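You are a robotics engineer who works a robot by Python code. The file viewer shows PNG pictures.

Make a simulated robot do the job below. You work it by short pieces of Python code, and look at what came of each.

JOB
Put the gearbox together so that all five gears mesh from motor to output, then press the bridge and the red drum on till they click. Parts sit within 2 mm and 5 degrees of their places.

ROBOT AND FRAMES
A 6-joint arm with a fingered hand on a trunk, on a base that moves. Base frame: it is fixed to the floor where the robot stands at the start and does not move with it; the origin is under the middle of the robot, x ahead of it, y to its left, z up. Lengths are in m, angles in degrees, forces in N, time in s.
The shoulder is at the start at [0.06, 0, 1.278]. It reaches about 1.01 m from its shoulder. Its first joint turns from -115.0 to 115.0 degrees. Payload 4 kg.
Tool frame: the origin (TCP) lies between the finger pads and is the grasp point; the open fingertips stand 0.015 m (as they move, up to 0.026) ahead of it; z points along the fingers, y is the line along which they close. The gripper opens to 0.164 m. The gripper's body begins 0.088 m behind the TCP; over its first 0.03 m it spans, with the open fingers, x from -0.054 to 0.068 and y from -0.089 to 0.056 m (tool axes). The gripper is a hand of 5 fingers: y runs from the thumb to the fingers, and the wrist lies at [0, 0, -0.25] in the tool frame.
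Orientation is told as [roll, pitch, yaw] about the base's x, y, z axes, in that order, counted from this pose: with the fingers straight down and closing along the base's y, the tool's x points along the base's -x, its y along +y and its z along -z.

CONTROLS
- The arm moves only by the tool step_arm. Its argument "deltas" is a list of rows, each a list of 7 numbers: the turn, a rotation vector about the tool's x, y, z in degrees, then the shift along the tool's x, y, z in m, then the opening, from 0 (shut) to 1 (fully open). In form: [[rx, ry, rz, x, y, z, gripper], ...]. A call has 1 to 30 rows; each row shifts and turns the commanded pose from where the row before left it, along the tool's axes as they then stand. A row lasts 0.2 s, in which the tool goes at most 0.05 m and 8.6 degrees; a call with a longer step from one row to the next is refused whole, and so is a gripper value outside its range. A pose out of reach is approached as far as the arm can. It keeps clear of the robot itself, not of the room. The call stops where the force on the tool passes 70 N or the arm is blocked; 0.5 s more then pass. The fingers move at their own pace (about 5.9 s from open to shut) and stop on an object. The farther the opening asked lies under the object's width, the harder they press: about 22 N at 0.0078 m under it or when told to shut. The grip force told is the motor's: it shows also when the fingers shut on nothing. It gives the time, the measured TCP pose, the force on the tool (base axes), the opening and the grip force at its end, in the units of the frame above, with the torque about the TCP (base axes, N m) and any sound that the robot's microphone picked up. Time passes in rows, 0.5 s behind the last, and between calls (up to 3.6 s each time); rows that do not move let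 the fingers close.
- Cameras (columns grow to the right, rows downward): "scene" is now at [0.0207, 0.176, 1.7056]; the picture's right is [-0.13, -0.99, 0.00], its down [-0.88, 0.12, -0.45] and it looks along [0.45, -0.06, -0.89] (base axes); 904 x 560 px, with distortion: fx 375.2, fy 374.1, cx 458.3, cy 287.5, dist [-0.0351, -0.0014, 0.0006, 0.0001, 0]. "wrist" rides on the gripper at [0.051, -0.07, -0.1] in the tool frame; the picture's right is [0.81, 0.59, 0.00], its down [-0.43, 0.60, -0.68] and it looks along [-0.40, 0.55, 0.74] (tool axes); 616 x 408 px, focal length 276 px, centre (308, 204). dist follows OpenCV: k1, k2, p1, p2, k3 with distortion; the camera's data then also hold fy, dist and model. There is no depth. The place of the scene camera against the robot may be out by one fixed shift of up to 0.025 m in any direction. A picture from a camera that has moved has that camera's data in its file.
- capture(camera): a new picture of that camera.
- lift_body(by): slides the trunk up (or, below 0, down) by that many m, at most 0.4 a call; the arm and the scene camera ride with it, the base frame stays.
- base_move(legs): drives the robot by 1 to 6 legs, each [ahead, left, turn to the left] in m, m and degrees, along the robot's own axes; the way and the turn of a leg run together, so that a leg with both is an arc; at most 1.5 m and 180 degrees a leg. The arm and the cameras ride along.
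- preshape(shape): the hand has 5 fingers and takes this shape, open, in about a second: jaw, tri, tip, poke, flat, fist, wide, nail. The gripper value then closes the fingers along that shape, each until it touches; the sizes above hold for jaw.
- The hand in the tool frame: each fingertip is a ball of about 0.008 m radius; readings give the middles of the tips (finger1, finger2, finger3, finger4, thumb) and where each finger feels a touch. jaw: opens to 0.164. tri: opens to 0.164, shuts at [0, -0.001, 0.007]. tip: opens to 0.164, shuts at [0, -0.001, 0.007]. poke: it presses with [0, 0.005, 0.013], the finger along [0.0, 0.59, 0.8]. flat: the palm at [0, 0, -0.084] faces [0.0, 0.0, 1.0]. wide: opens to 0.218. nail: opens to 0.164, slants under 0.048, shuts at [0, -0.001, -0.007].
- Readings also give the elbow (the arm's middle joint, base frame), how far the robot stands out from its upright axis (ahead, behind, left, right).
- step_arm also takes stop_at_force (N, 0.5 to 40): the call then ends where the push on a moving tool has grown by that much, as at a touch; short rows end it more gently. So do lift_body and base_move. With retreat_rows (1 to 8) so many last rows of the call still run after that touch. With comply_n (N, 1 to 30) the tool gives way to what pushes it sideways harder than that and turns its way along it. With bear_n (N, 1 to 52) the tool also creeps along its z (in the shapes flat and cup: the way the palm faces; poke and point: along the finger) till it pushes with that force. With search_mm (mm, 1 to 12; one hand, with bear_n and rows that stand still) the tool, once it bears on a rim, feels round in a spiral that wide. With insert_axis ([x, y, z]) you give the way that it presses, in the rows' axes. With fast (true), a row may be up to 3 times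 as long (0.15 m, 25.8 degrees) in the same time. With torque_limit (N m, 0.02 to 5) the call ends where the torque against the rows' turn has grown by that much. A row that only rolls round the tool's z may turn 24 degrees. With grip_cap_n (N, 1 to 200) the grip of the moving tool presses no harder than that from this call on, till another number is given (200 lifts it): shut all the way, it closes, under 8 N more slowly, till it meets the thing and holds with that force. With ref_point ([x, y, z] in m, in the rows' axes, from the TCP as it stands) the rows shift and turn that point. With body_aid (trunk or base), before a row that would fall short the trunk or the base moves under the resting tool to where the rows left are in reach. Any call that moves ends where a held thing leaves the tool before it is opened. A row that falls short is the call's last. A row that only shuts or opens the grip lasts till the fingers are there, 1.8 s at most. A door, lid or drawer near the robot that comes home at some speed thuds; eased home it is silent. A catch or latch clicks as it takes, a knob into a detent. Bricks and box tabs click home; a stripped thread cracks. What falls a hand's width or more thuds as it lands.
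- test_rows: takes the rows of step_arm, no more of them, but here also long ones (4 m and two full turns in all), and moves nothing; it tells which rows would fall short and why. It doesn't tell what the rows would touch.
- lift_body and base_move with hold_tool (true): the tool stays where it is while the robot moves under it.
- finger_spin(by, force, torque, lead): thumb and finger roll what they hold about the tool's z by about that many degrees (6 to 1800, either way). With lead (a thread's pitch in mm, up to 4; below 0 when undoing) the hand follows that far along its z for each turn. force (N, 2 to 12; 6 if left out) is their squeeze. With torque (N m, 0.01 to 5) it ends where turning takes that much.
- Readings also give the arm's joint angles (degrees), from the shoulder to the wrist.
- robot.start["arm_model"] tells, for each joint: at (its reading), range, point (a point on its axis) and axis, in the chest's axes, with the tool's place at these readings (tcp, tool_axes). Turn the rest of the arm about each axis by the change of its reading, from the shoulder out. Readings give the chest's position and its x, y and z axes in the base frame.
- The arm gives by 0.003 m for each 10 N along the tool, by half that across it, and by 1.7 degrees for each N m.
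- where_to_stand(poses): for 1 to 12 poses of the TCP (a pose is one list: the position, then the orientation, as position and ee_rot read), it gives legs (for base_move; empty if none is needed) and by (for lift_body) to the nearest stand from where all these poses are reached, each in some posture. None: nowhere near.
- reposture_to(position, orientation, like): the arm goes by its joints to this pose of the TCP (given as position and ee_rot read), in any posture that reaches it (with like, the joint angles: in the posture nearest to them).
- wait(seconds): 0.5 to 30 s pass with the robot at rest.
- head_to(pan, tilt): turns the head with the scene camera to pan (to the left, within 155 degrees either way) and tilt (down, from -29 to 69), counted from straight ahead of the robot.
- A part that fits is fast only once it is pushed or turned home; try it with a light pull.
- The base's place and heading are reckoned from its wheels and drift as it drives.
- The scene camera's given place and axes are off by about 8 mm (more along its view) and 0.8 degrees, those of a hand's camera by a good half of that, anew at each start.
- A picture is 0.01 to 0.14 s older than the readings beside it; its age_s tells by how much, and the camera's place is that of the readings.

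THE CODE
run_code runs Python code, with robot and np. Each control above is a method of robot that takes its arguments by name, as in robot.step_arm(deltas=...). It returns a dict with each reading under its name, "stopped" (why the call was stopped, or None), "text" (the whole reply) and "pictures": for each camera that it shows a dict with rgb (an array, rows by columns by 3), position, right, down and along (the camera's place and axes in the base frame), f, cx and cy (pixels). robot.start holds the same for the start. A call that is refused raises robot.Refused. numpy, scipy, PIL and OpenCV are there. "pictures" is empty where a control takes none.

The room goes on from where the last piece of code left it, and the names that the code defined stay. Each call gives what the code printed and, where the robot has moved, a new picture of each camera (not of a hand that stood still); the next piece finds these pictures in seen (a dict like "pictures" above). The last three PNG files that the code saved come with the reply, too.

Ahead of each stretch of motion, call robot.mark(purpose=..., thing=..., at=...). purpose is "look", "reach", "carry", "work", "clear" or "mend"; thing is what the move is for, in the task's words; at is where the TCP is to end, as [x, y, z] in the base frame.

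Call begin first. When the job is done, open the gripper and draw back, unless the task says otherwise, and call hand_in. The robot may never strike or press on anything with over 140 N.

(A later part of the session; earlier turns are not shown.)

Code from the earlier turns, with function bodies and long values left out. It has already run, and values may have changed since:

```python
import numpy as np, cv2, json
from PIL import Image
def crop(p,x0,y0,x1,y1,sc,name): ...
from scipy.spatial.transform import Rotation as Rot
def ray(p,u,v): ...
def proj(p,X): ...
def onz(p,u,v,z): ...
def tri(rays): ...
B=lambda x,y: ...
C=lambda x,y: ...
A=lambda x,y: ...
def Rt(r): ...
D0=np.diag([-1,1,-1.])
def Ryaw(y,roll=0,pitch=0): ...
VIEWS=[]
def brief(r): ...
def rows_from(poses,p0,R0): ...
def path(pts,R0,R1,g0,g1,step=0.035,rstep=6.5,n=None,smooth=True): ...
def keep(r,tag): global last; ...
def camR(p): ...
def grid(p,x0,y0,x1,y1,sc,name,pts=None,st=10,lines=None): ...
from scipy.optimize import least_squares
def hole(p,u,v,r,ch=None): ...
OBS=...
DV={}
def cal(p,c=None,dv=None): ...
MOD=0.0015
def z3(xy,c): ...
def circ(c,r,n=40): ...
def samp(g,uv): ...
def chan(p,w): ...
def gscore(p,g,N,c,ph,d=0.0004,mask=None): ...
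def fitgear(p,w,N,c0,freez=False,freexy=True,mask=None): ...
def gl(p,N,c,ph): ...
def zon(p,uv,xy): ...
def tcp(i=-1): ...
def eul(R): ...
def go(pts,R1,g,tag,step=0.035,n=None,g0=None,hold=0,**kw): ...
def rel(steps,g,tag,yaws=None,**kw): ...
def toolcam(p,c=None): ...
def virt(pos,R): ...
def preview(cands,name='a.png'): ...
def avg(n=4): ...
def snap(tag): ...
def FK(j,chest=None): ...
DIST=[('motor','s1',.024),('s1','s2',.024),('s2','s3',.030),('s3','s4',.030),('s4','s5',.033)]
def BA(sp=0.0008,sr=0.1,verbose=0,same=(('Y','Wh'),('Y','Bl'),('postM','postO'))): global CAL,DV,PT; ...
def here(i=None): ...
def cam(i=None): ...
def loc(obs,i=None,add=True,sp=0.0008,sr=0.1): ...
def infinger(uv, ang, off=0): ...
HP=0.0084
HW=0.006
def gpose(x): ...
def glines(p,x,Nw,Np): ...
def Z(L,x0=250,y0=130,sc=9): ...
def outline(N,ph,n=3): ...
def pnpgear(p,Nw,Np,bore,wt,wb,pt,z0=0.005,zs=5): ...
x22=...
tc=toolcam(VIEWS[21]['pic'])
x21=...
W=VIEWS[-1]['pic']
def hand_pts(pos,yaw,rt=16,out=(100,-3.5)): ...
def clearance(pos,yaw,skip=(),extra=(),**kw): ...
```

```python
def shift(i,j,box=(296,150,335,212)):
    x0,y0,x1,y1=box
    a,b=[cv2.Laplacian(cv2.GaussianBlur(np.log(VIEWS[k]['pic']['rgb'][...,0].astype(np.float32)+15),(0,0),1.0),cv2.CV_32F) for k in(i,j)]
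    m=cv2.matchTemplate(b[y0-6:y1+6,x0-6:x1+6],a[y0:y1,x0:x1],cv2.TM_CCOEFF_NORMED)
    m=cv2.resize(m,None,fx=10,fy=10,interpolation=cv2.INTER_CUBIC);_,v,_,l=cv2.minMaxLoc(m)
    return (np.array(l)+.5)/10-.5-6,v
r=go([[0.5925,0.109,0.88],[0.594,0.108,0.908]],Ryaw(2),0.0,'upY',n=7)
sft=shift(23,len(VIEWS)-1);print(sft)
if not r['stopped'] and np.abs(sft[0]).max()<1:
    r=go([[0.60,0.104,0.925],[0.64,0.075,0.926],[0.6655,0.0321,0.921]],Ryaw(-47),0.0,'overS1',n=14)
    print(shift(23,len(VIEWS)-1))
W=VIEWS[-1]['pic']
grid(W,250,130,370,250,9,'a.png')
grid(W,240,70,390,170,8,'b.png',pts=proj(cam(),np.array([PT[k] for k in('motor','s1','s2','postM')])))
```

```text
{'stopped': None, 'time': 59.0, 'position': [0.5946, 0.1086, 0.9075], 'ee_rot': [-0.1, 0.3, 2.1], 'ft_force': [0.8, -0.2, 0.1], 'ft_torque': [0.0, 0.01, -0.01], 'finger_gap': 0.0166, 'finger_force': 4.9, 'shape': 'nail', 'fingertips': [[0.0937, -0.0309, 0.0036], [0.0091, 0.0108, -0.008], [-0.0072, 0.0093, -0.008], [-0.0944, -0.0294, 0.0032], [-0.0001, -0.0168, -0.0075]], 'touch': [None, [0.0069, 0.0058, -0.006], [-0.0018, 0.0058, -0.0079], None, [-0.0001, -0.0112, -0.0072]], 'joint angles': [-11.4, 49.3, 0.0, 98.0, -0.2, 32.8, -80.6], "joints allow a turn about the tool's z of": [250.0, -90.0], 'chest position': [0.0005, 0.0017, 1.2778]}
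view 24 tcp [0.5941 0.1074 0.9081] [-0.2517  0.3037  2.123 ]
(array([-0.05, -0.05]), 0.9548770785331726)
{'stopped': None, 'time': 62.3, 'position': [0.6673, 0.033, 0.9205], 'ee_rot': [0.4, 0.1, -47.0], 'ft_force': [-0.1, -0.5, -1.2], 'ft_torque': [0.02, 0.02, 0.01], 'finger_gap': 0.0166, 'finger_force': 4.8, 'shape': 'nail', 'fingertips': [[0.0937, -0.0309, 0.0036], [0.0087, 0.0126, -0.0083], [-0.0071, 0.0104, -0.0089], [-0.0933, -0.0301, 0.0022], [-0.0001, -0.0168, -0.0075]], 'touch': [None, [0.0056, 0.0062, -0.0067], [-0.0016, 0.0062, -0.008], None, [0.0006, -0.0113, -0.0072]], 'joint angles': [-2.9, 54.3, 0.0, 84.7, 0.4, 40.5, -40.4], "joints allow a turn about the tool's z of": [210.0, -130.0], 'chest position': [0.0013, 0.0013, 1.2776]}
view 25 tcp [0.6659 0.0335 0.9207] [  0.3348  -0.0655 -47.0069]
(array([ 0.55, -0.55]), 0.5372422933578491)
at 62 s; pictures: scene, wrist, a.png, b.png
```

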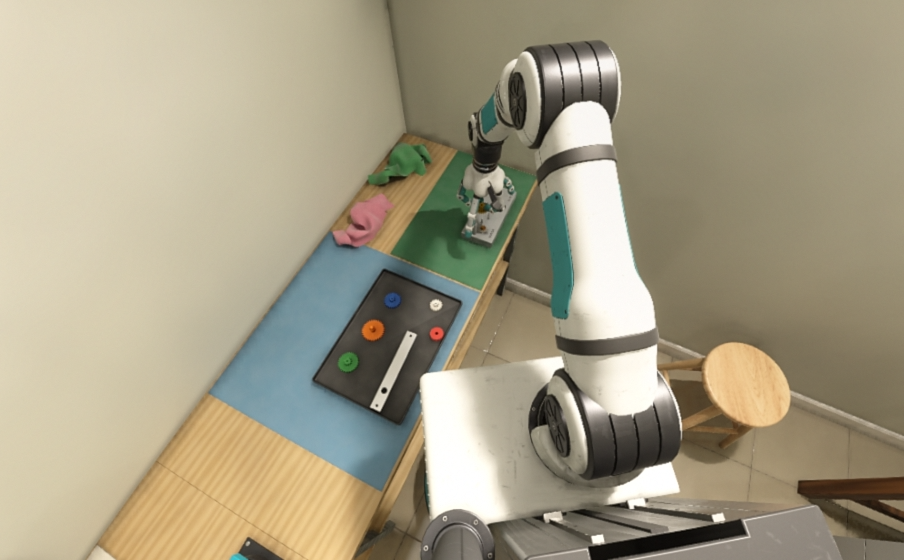

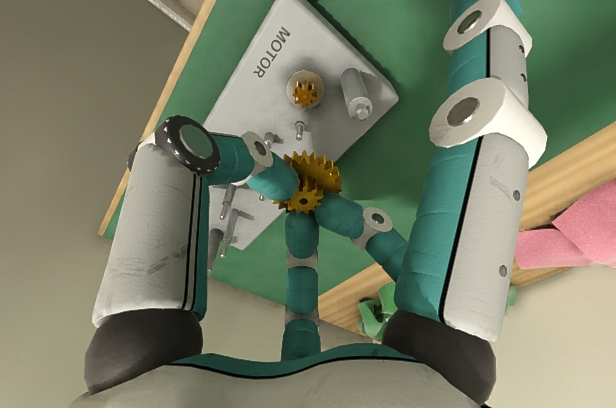

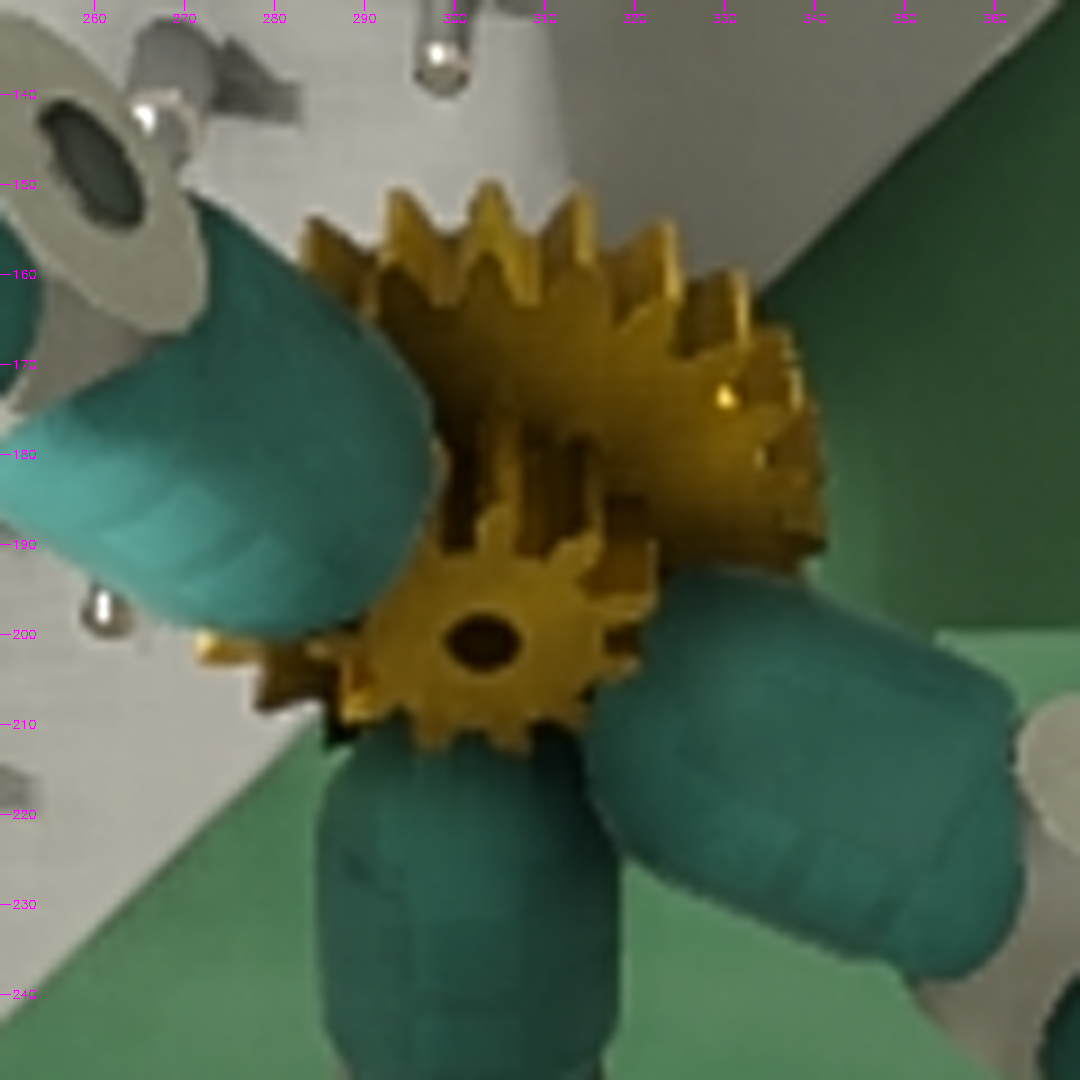

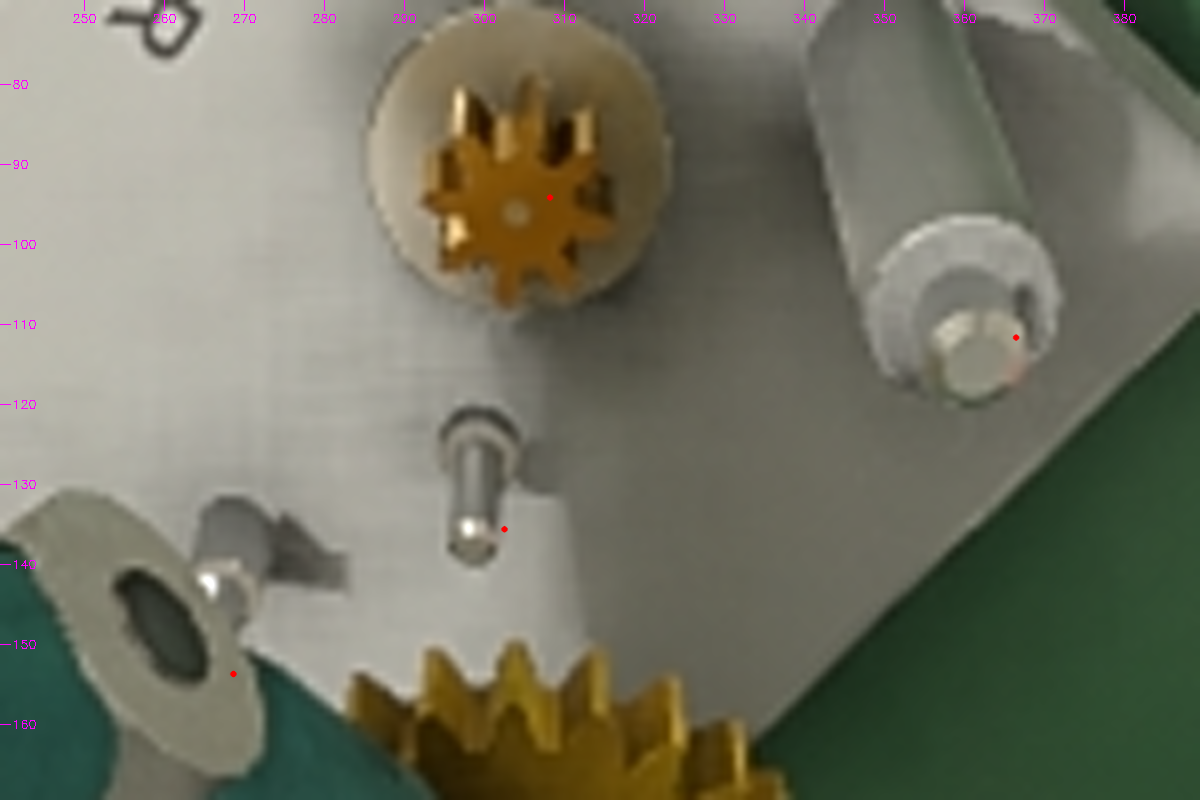

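```python
def zoomfeat(ks,i=None,name='a.png',hw=13,sc=11,mark=True):
    p=cam(i);ims=[]
    pad=dict(p);pad['rgb']=p['rgb']
    for k in ks:
        u,v=proj(p,PT[k])[0];x0=int(np.clip(u-hw,0,616-2*hw));y0=int(np.clip(v-hw,0,408-2*hw))
        im=grid(p,x0,y0,x0+2*hw,y0+2*hw,sc,None,pts=[(u,v)] if mark else None,st=5);cv2.putText(im,k,(50,2*hw*sc-8),0,.6,(255,255,0),2);ims.append(im)
        print(k,'pred',round(u,2),round(v,2),'origin',x0,y0)
    while len(ims)%4: ims.append(ims[0]*0)
    Image.fromarray(np.vstack([np.hstack(ims[i:i+4]) for i in range(0,len(ims),4)])).save(name)
h=loc({'motor':(303.9,96.1),'s1':(298.4,137.4),'postM':(361.7,114.7)},sp=0.002)
zoomfeat(['motor','s1','postM','s3','s4','s5','cMB'])
tc=toolcam(W)
x25=pnpgear(tc,24,11,Z([(483,642)])[0],Z([(390,262),(488,255),(583,264),(672,298),(742,348),(792,410),(198,652)]),Z([(314,217),(398,189),(490,180),(583,190),(667,220),(741,270)]),Z([(497,506),(590,535),(654,597),(638,664),(345,718),(308,650)]),z0=0.0042,zs=0.5)
grid(tc,250,130,370,250,9,'b.png',lines=glines(tc,x25,24,11))
```

```text
loc [0.6657 0.0354 0.919 ] {'motor': [0.07, 0.11], 's1': [0.11, 0.31], 'postM': [-0.12, -0.33]}
motor pred 303.97 96.21 origin 290 83
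s1 pred 298.51 137.71 origin 285 124
postM pred 361.58 114.37 origin 348 101
s3 pred 261.28 199.09 origin 248 186
s4 pred 221.74 217.26 origin 208 204
s5 pred 222.05 256.23 origin 209 243
cMB pred 399.37 98.44 origin 386 85
pose [ 0.25  0.82  3.98 -2.62  0.97 -7.14  0.54] rms 0.42
at 62 s; pictures: a.png, b.png
```

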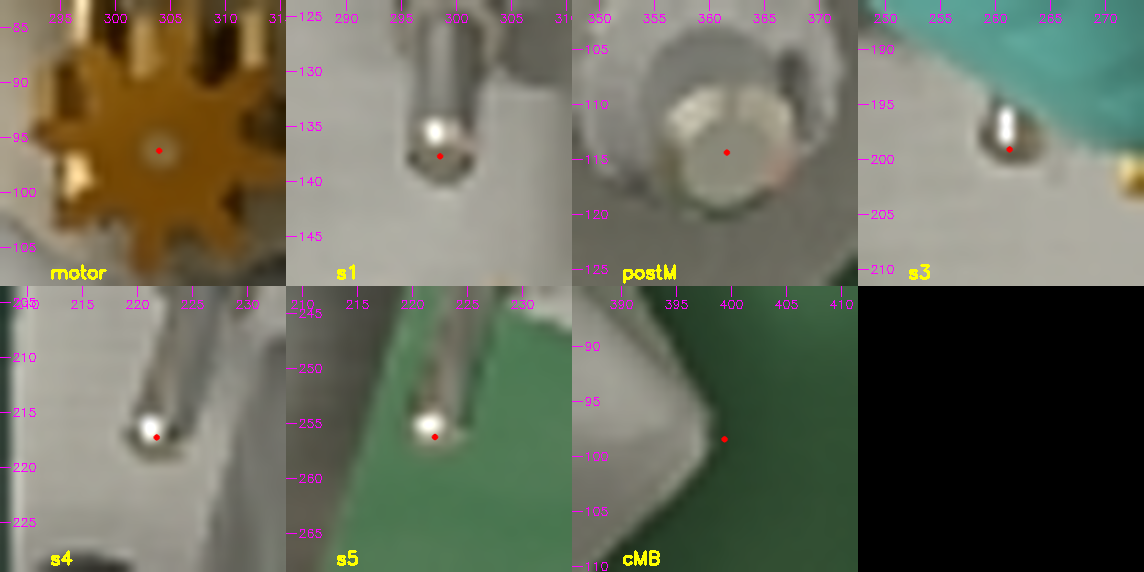

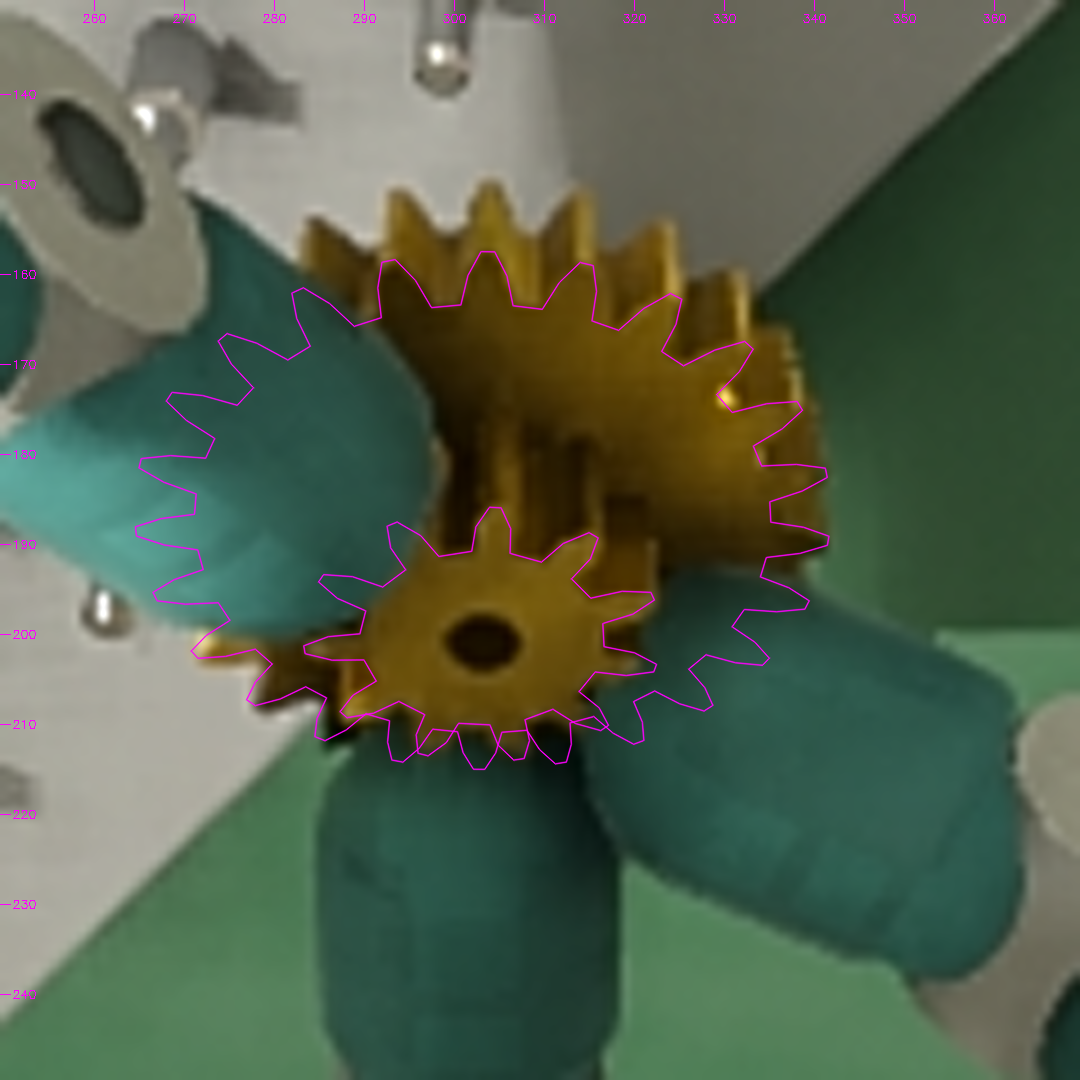

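```python
OBS['s3'][25]=(261.2,198.4);OBS['s4'][25]=(221.5,217.5);OBS['s5'][25]=(222.1,256.2)
INTOOL=[]
BA(sp=0.001,verbose=3)
for k in('postM','motor','s1','s2','s3','s4','s5','postO','Y2','Wh'): print(k,PT[k])
def hand_for(x,target,yaw,bias=(-0.5,0.6),drop=HP+HW):
    # returns TCP position and R so that the held part stands upright with its bottom centre at target
    c,R=gpose(x);b=c+R@[0,0,-drop]
    Rg=Rot.from_rotvec(np.radians([x[3]-bias[0],x[4]-bias[1],0])).as_matrix()
    Q=Rot.from_euler('z',yaw,degrees=True).as_matrix()@Rg.T
    return np.array(target)-Q@b,Q@D0
def hereR(i=None):
    i=len(VIEWS)-1 if i is None else i
    return Rot.from_rotvec(DV[i][:3]).as_matrix()@tcp(i)[1] if i in DV else tcp(i)[1]
def go(pts,R1,g,tag,step=0.035,n=None,g0=None,hold=0,**kw):
    p0,R0=here(),hereR()
    pts=np.atleast_2d(pts)
    ps=path(np.vstack([p0,pts]),R0,R0 if R1 is None else R1,g0,g,step=step,n=n); ps+= [ps[-1]]*hold
    r=robot.step_arm(deltas=rows_from(ps,p0,R0),**kw); keep(r,tag); brief(r); print('view',len(VIEWS)-1,'tcp',tcp()[0],eul(tcp()[1])); return r
def bottom(x,drop=HP+HW):
    c,R=gpose(x);return here()+hereR()@D0@(c+R@[0,0,-drop])
tc=toolcam(W)
x25=pnpgear(tc,24,11,Z([(483,642)])[0],Z([(390,262),(488,255),(583,264),(672,298),(742,348),(792,410),(198,652)]),Z([(314,217),(398,189),(490,180),(583,190),(667,220),(741,270)]),Z([(497,506),(590,535),(654,597),(638,664),(345,718),(308,650)]),z0=PT['Y3'][2]-here(21)[2]-0.0005,zs=0.5)
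print(PT['Y3']-here(21),here())
q,Q=hand_for(x25,PT['s1']+[0,0,0.004],-46.8);print(q,eul(Q))
r=go([q+[0,0,0.02],q],Q,0.0,'atS1',n=7)
W=VIEWS[-1]['pic']
grid(W,250,130,370,250,9,'b.png',lines=glines(toolcam(W),x25,24,11))
zoomfeat(['motor','postM','s3','s4','s5','cMB'])
```

```text
20 [ 0.01 -0.02  0.01] [ 0.66 -0.56  0.25] {'s1': [0.0, -0.1], 'motor': [-0.0, 0.1], 'Y3': [-0.0, -0.0]}
21 [-0.07 -0.1  -0.  ] [ 0.46 -0.99  0.21] {'motor': [-0.0, -0.0], 'Y3': [0.0, 0.0]}
25 [0.12 0.03 0.06] [-0.29  1.23 -1.22] {'postM': [-0.1, -0.3], 's1': [0.1, 0.2], 'motor': [0.1, 0.1], 's5': [-0.0, -0.0], 's4': [0.1, -0.2], 's3': [0.0, 0.3]}
cost 37.7 rot [ 0.067  -0.0591 -0.371 ] t [ 2.6705  0.3126 -6.4904] f -0.0005
postM [0.6297 0.0589 0.8989]
motor [0.64   0.0322 0.8598]
s1 [0.6641 0.0316 0.8663]
s2 [0.6752 0.0113 0.8742]
s3 [0.7054 0.0105 0.8819]
s4 [ 0.7198 -0.0159  0.8891]
s5 [ 0.753  -0.0163  0.8981]
postO [ 0.7848 -0.0361  0.8989]
Y2 [0.5935 0.1077 0.8351]
Wh [0.4322 0.1857 0.8398]
pose [-0.5  -0.09  4.96 -2.55  1.01  7.85  0.52] rms 0.42
[-0.0006 -0.0011  0.0055] [0.6656 0.0348 0.9194]
[0.6649 0.0313 0.8797] [  2.0521  -0.4071 -46.8073]
{'stopped': None, 'time': 64.0, 'position': [0.6648, 0.0298, 0.8803], 'ee_rot': [1.6, -0.2, -46.8], 'ft_force': [-0.4, 0.0, -0.2], 'ft_torque': [0.03, -0.01, -0.01], 'finger_gap': 0.0166, 'finger_force': 5.2, 'shape': 'nail', 'fingertips': [[0.0937, -0.0309, 0.0036], [0.0087, 0.0126, -0.0083], [-0.0071, 0.0104, -0.0089], [-0.0933, -0.0301, 0.0022], [-0.0001, -0.0168, -0.0075]], 'touch': [None, [0.006, 0.0061, -0.0066], [-0.0022, 0.0059, -0.0084], None, [0.0004, -0.0111, -0.0078]], 'joint angles': [-2.3, 58.5, 0.0, 84.1, 1.6, 36.0, -42.0], "joints allow a turn about the tool's z of": [210.0, -130.0], 'chest position': [0.0014, 0.0012, 1.2776]}
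view 26 tcp [0.6653 0.0306 0.8805] [  1.5206  -0.2201 -46.9294]
motor pred 312.61 129.31 origin 299 116
postM pred 389.3 164.9 origin 376 151
s3 pred 261.49 243.61 origin 248 230
s4 pred 215.43 264.94 origin 202 251
s5 pred 216.8 304.78 origin 203 291
cMB pred 425.05 128.56 origin 412 115
at 64 s; pictures: scene, wrist, b.png, a.png
```

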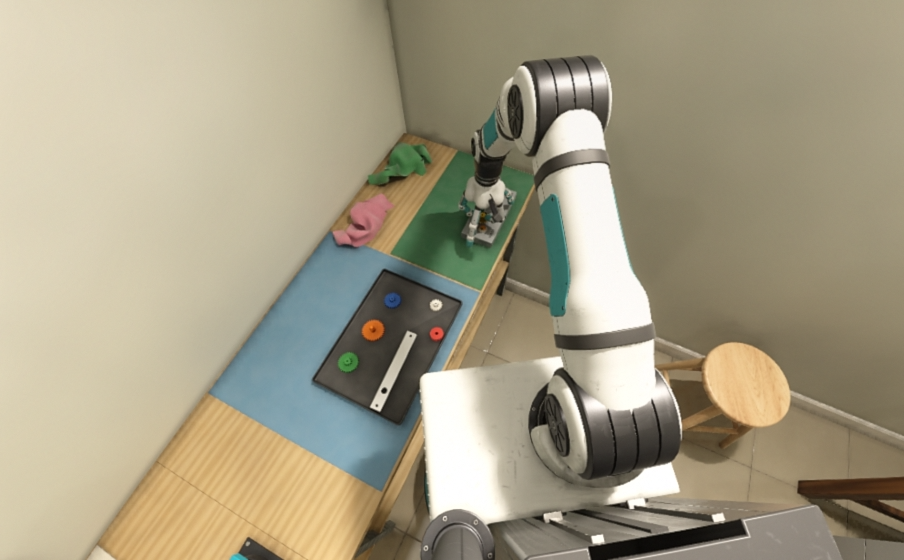

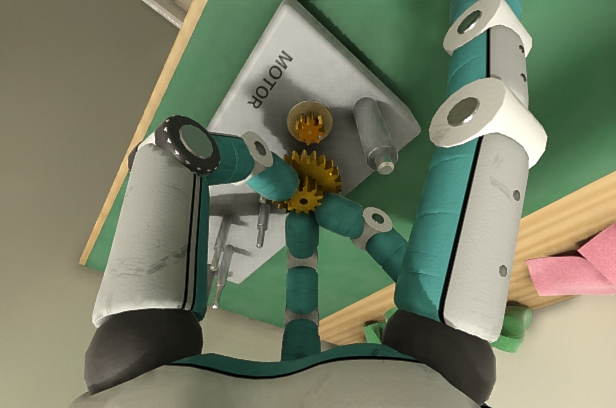

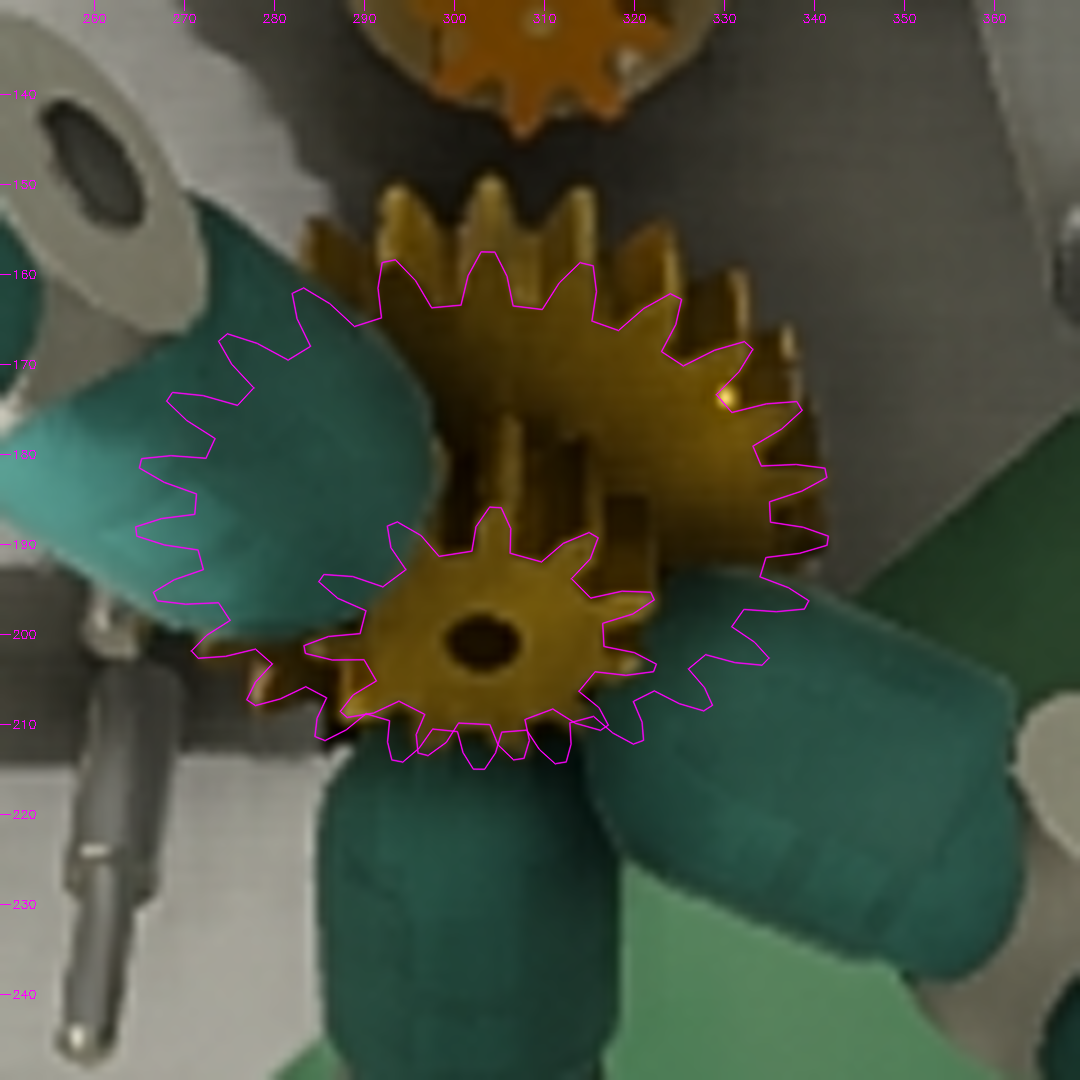

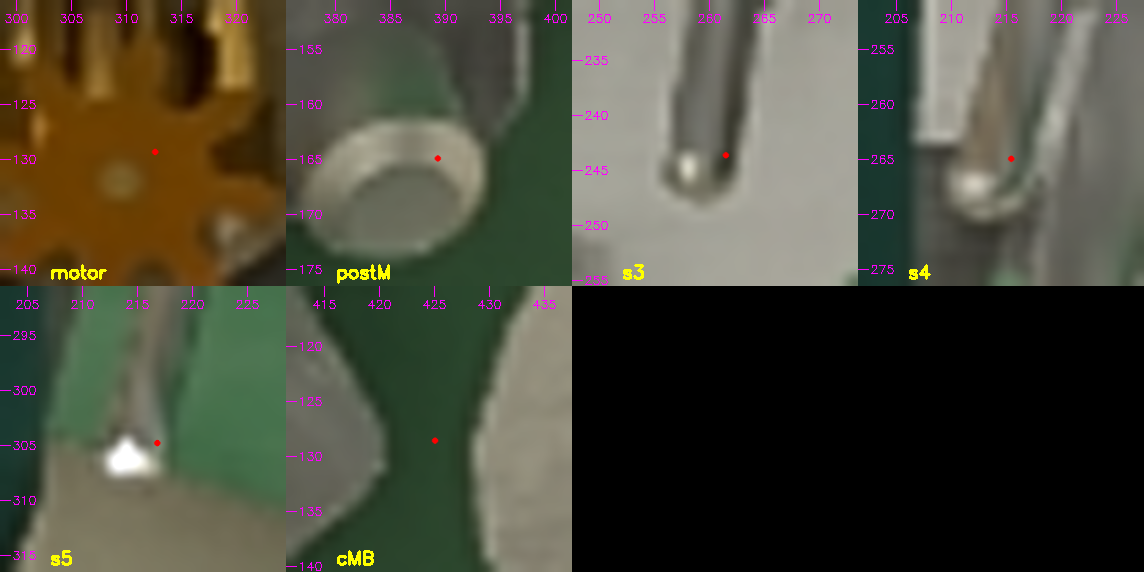

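```python
h=loc({'motor':(309.4,132),'postM':(385.8,168.8),'s3':(259.0,246.0),'s4':(213.2,268.5),'s5':(214.5,306.7),'s2':(262.2,200.2)},sp=0.002)
print(PT['s1']-bottom(x25))
BA(sp=0.001,verbose=2)
tc=toolcam(VIEWS[25]['pic'])
x25=pnpgear(tc,24,11,Z([(483,642)])[0],Z([(390,262),(488,255),(583,264),(672,298),(742,348),(792,410),(198,652)]),Z([(314,217),(398,189),(490,180),(583,190),(667,220),(741,270)]),Z([(497,506),(590,535),(654,597),(638,664),(345,718),(308,650)]),z0=PT['Y3'][2]-here(21)[2]-0.0005,zs=0.5)
print(PT['s1']-bottom(x25),eul(hereR()))
```

```text
loc [0.664  0.0314 0.8791] {'motor': [0.22, 0.1], 'postM': [-0.08, -0.06], 's3': [-0.1, 0.18], 's4': [-0.42, -0.94], 's5': [-0.09, 0.52], 's2': [0.23, 0.14]}
[ 0.0009 -0.0001 -0.0033]
25 [0.11 0.03 0.08] [ 0.01  0.96 -1.09] {'postM': [-0.1, -0.2], 's1': [0.0, 0.2], 'motor': [0.0, 0.0], 's5': [0.0, -0.2], 's4': [0.2, 0.1], 's3': [0.1, 0.2]}
26 [ 0.07 -0.01  0.05] [-1.03  0.39 -1.15] {'postM': [-0.1, -0.1], 'motor': [0.2, 0.1], 's5': [-0.0, 0.2], 's4': [-0.3, -0.5], 's2': [0.1, 0.1], 's3': [-0.0, 0.1]}
cost 41.1 rot [ 0.0631 -0.0889 -0.3951] t [ 2.7546  0.2912 -7.0752] f -0.0007
pose [-0.73 -0.39  5.34 -2.57  0.95 -7.16 33.23] rms 0.42
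[ 0.001  -0.     -0.0035] [  1.5753  -0.1757 -46.8812]
at 64 s; pictures: none, as the robot has not moved
```

```python
r=rel([[0.0007,0,-0.0004],[0.0003,0,-0.0006]]+[[0,0,-0.0007]]*9,0.0,'ins1',stop_at_force=2.5)
W=VIEWS[-1]['pic']
grid(W,250,130,370,250,9,'b.png',lines=glines(toolcam(W),x25,24,11))
DV[len(VIEWS)-1]=np.r_[DV[26][:3],(VIEWS[-1]['pos']-tcp()[0])/2+[-0.0008,0.0008,-0.001]]
zoomfeat(['motor','postM','s2','s3','s4','s5'])
```

```text
{'stopped': None, 'time': 66.4, 'position': [0.6667, 0.0297, 0.8737], 'ee_rot': [1.6, -0.1, -46.8], 'ft_force': [0.1, -0.2, -1.2], 'ft_torque': [0.04, -0.01, -0.01], 'finger_gap': 0.0167, 'finger_force': 5.1, 'shape': 'nail', 'fingertips': [[0.0937, -0.0309, 0.0036], [0.0087, 0.0126, -0.0083], [-0.0071, 0.0104, -0.0089], [-0.0933, -0.0301, 0.0022], [-0.0001, -0.0168, -0.0075]], 'touch': [None, [0.0066, 0.0063, -0.0071], [-0.0019, 0.0064, -0.008], None, [0.0001, -0.0108, -0.0075]], 'joint angles': [-2.3, 59.5, 0.0, 83.4, 1.6, 35.7, -42.1], "joints allow a turn about the tool's z of": [210.0, -130.0], 'chest position': [0.0014, 0.0012, 1.2776]}
view 27 tcp [0.6653 0.0301 0.8721] [  1.4475  -0.0303 -47.0583]
motor pred 310.56 138.49 origin 297 125
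postM pred 391.87 178.99 origin 378 165
s2 pred 261.48 209.16 origin 248 196
s3 pred 258.18 255.99 origin 245 242
s4 pred 210.45 278.77 origin 197 265
s5 pred 212.4 318.16 origin 199 305
at 66 s; pictures: scene, wrist, b.png, a.png
```

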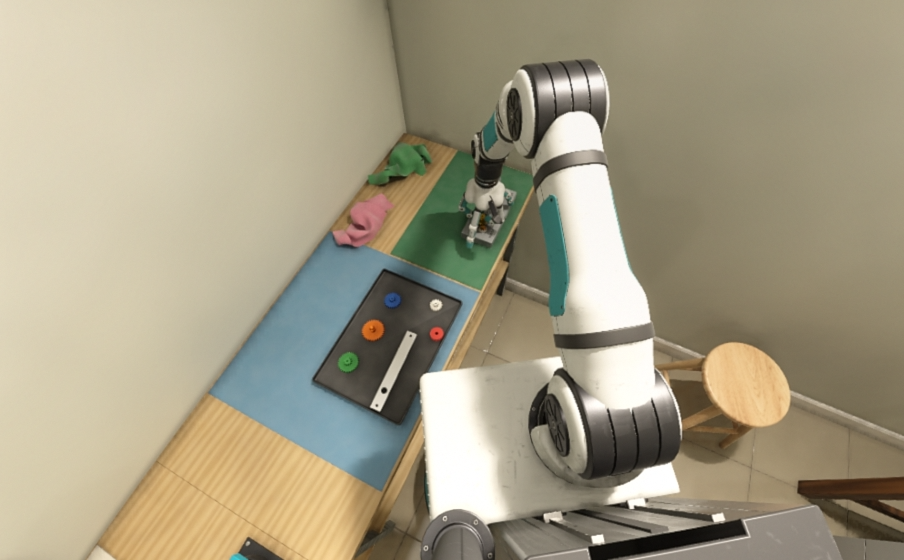

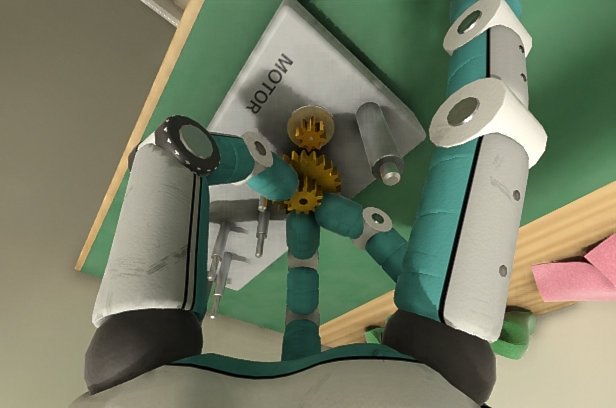

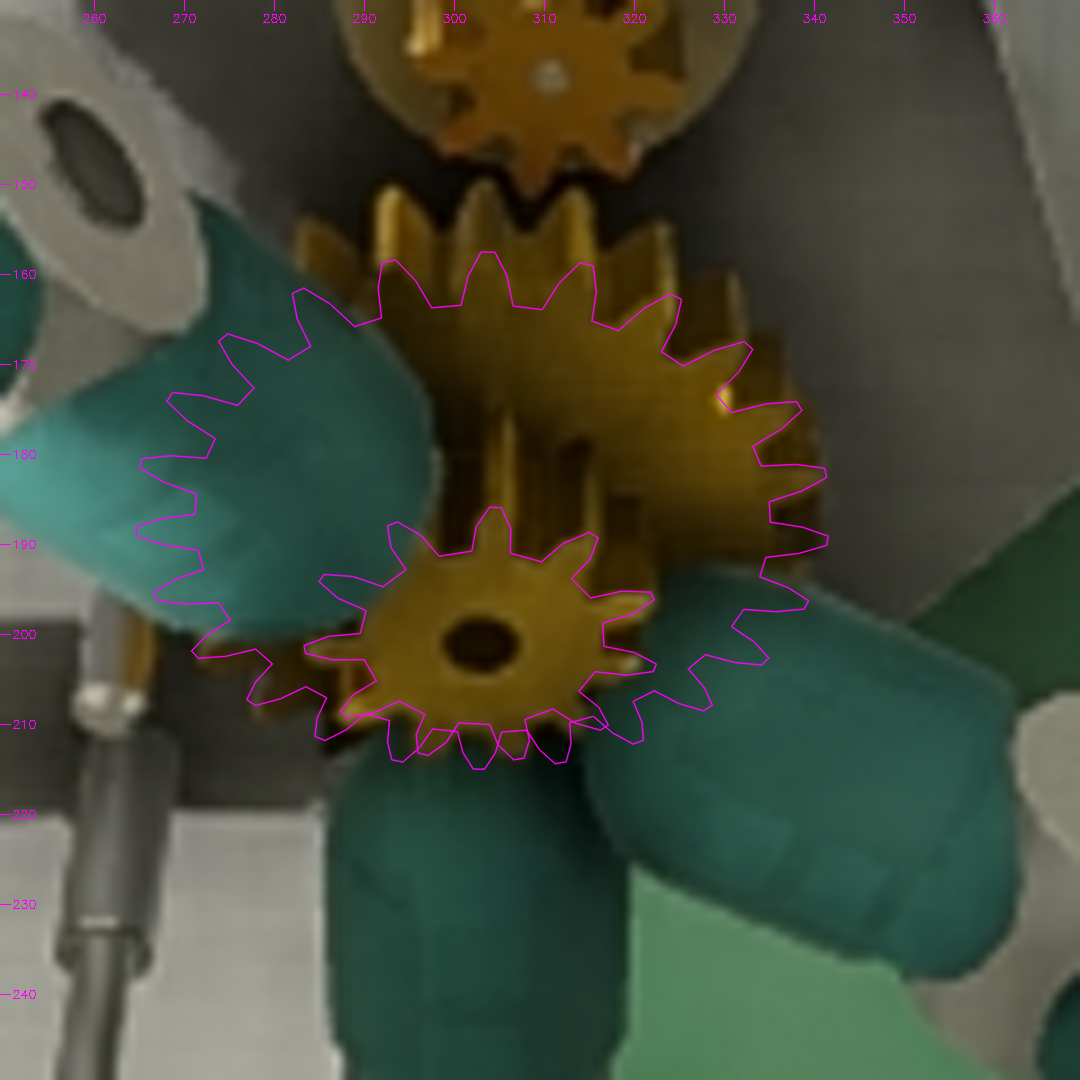

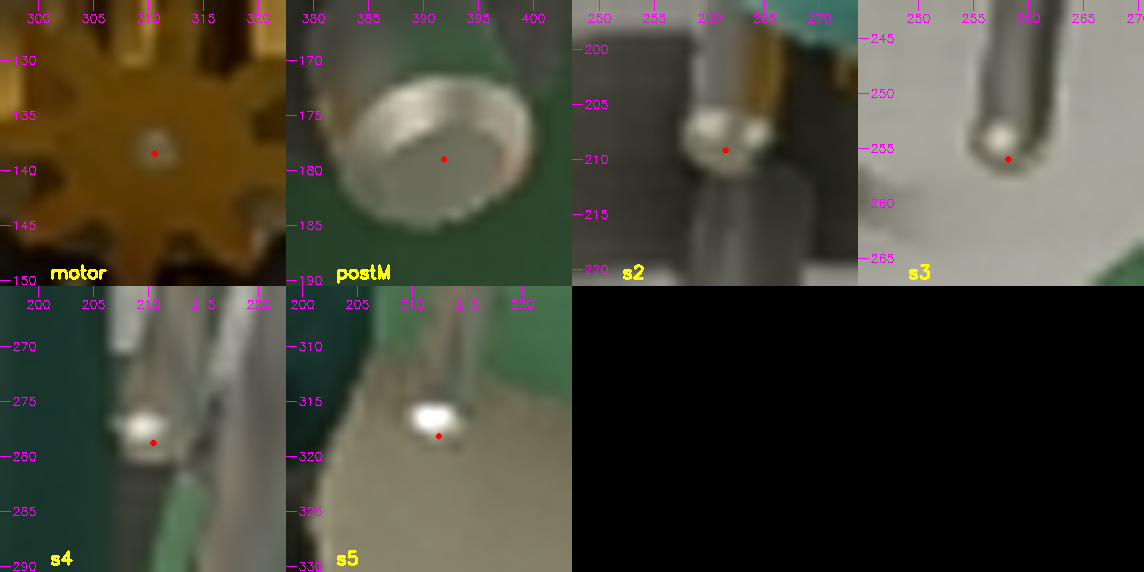

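```python
h=loc({'motor':(310.6,138.1),'postM':(391.3,179.7),'s3':(258.2,255.0),'s4':(210.2,278.2),'s5':(212.2,317.2),'s2':(261.4,209)},sp=0.002)
print(PT['s1']-bottom(x25))
r=rel([[0,0,-0.0008]]*16,0.0,'ins1b',stop_at_force=3)
W=VIEWS[-1]['pic']
grid(W,250,130,370,250,9,'b.png',lines=glines(toolcam(W),x25,24,11))
DV[len(VIEWS)-1]=np.r_[DV[26][:3],(VIEWS[-1]['pos']-tcp()[0])/2+[-0.0008,0.0008,-0.001]]
zoomfeat(['motor','postM','s2','s3','s4','s5'])
```

```text
loc [0.6647 0.0307 0.872 ] {'motor': [-0.07, 0.4], 'postM': [0.08, -0.35], 's3': [-0.22, 0.48], 's4': [0.14, -0.15], 's5': [-0.01, 0.07], 's2': [-0.01, -0.17]}
[0.0005 0.0003 0.0038]
{'stopped': "stopped in row 16: the force on the tool changed by as much as was asked; the commanded pose now lies on the row's line, as far along as the tool got", 'time': 70.1, 'position': [0.6668, 0.03, 0.8613], 'ee_rot': [1.5, -0.2, -46.9], 'ft_force': [-0.3, 0.5, 1.2], 'ft_torque': [-0.05, -0.02, 0.0], 'finger_gap': 0.0168, 'finger_force': 4.8, 'shape': 'nail', 'fingertips': [[0.0937, -0.0309, 0.0036], [0.0088, 0.0108, -0.0077], [-0.0085, 0.0097, -0.0077], [-0.0929, -0.0308, 0.0033], [0.0006, -0.0171, -0.0078]], 'touch': [None, [0.0072, 0.0048, -0.0063], [-0.0019, 0.0054, -0.0079], [-0.0929, -0.0308, 0.0101], [0.0009, -0.0117, -0.0065]], 'joint angles': [-2.4, 60.9, 0.0, 82.7, 1.5, 35.0, -41.9], "joints allow a turn about the tool's z of": [210.0, -130.0], 'chest position': [0.0013, 0.0012, 1.2776], 'stopped in row 16': "the force on the tool changed by as much as was asked; the commanded pose now lies on the row's line, as far along as the tool got"}
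view 28 tcp [0.6657 0.0303 0.8626] [  1.5236  -0.2229 -46.9226]
motor pred 310.72 150.95 origin 297 137
postM pred 399.32 200.37 origin 386 187
s2 pred 258.43 224.61 origin 245 211
s3 pred 255.12 272.28 origin 242 259
s4 pred 204.84 295.9 origin 191 282
s5 pred 207.34 335.27 origin 194 322
at 70 s; pictures: scene, wrist, b.png, a.png
```

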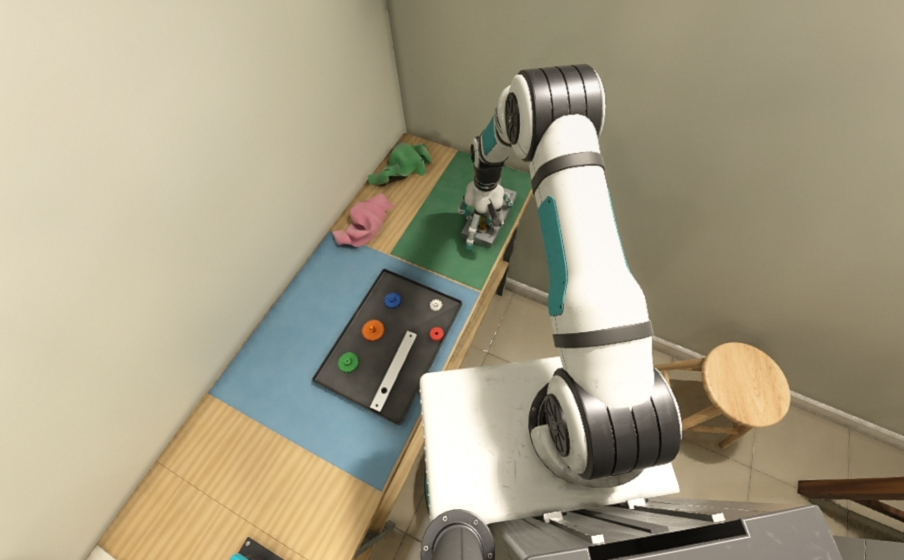

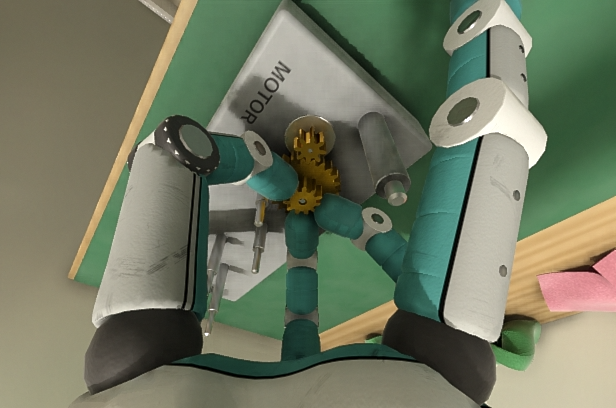

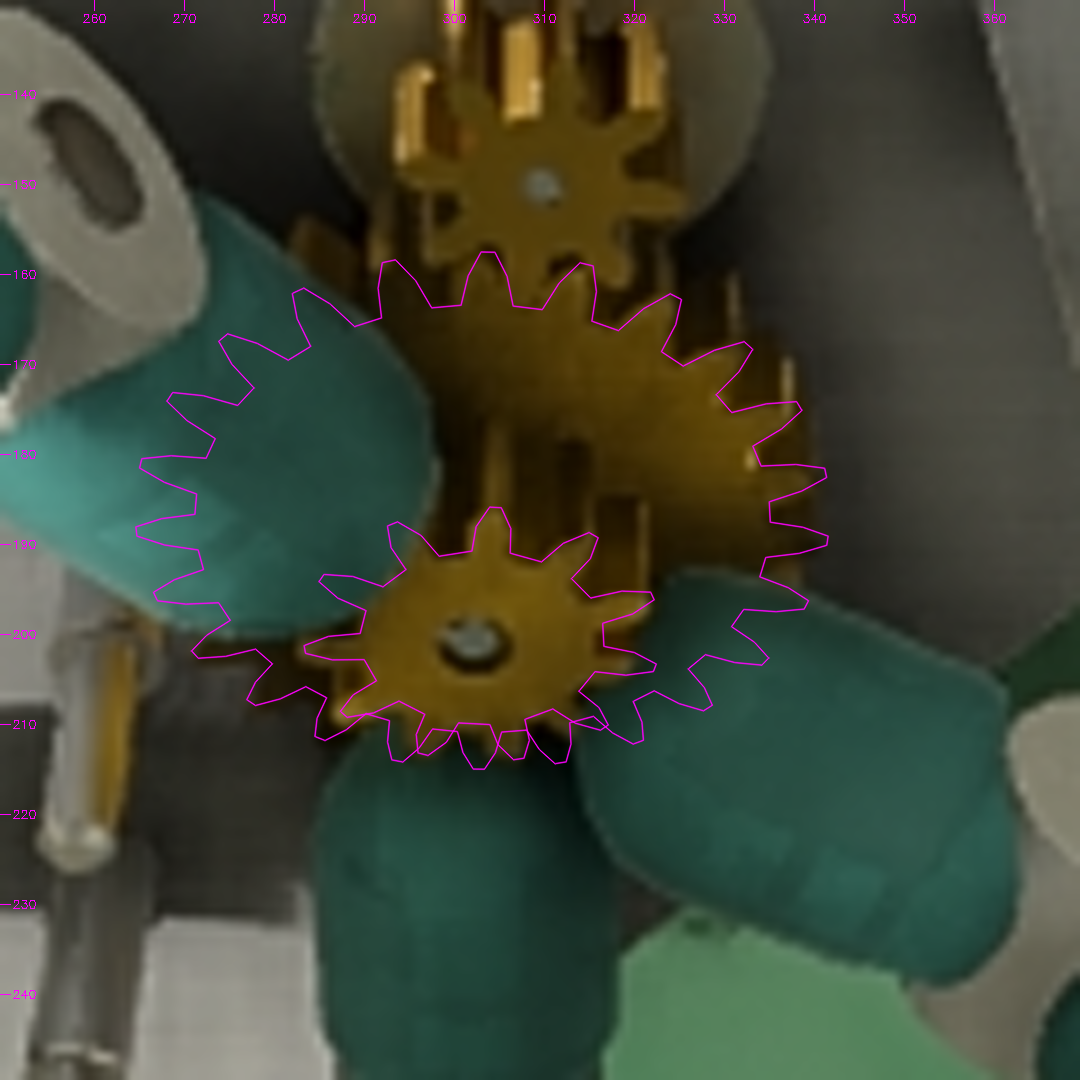

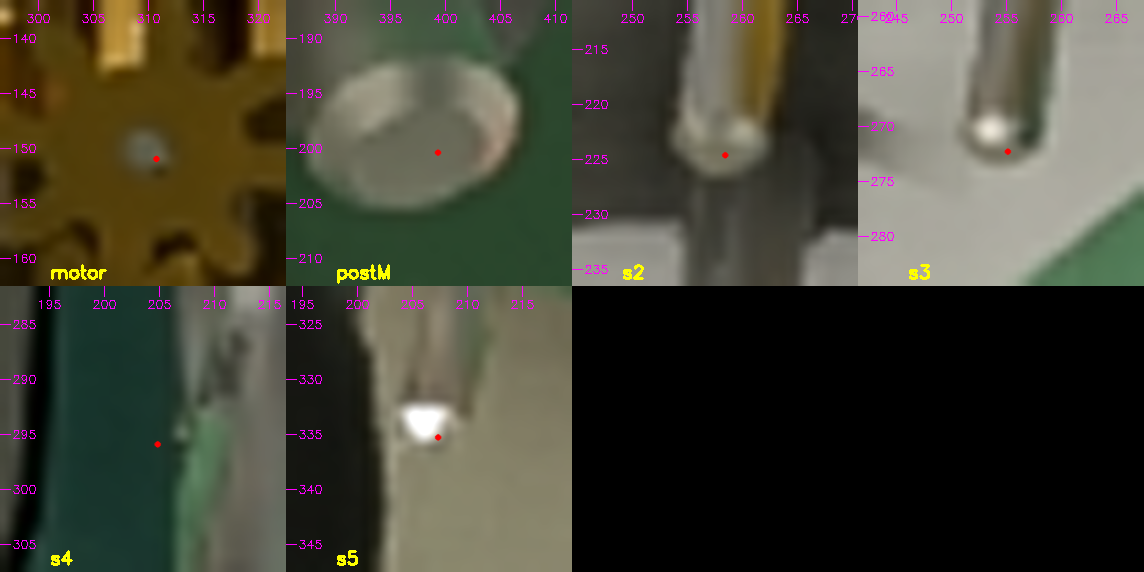

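```python
h=loc({'motor':(309.7,150.3),'postM':(397.1,200.3),'s3':(254.6,271.2),'s5':(206.7,334.4),'s2':(257.7,224.1)},sp=0.002)
print(PT['s1']-bottom(x25))
robot.mark(purpose='clear',thing='yellow gear',at=[0.665,0.031,0.925])
r=rel([[0,0,0]]*2+[[0,0,0.001],[0,0,0.003],[0,0,0.008],[0,0,0.014],[0,0,0.018],[0,0,0.012]],0.16,'relY')
W=VIEWS[-1]['pic']
grid(W,240,70,390,190,8,'a.png')
robot.mark(purpose='reach',thing='white gear',at=[0.432,0.186,0.835])
r=go([[0.655,0.04,0.945],[0.52,0.13,0.94],[0.44,0.18,0.915],[0.4325,0.1857,0.885]],Ryaw(28),0.13,'hoverW')
W=VIEWS[-1]['pic']
grid(W,250,90,370,210,9,'b.png')
```

```text
loc [0.6652 0.0316 0.8614] {'motor': [-0.05, 0.39], 'postM': [0.11, -0.34], 's3': [-0.24, 0.37], 's5': [0.1, -0.11], 's2': [-0.12, -0.06]}
[ 0.0001 -0.0005  0.0145]
{'stopped': None, 'time': 73.0, 'position': [0.6658, 0.0301, 0.9183], 'ee_rot': [1.6, -0.1, -47.0], 'ft_force': [0.2, 0.5, 0.2], 'ft_torque': [-0.01, 0.0, 0.01], 'finger_gap': 0.0259, 'finger_force': 0.1, 'shape': 'nail', 'fingertips': [[0.1112, -0.0372, -0.0106], [0.0124, 0.0174, -0.0079], [-0.0116, 0.0157, -0.0081], [-0.1119, -0.0363, -0.0101], [-0.0004, -0.0213, -0.0082]], 'joint angles': [-2.4, 54.0, 0.0, 85.9, 1.5, 38.7, -41.9], "joints allow a turn about the tool's z of": [210.0, -130.0], 'chest position': [0.0014, 0.0012, 1.2776]}
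view 29 tcp [0.6659 0.0299 0.9196] [  1.478   -0.0161 -46.9438]
{'stopped': None, 'time': 76.4, 'position': [0.434, 0.1853, 0.8825], 'ee_rot': [-0.3, -0.4, 27.9], 'ft_force': [0.6, -0.1, 1.0], 'ft_torque': [0.03, 0.03, 0.07], 'finger_gap': 0.0211, 'finger_force': 0.0, 'shape': 'nail', 'fingertips': [[0.1129, -0.0364, -0.0107], [0.0112, 0.0154, -0.0068], [-0.0109, 0.0148, -0.007], [-0.1128, -0.0361, -0.0111], [0.0005, -0.0185, -0.0074]], 'joint angles': [-26.4, 42.3, 0.0, 122.2, -0.8, 14.9, -90.7], "joints allow a turn about the tool's z of": [260.0, -80.0], 'chest position': [0.0022, 0.0022, 1.277]}
view 30 tcp [0.4332 0.1848 0.8834] [-0.3429 -0.5011 27.8698]
at 76 s; pictures: scene, wrist, a.png, b.png
```

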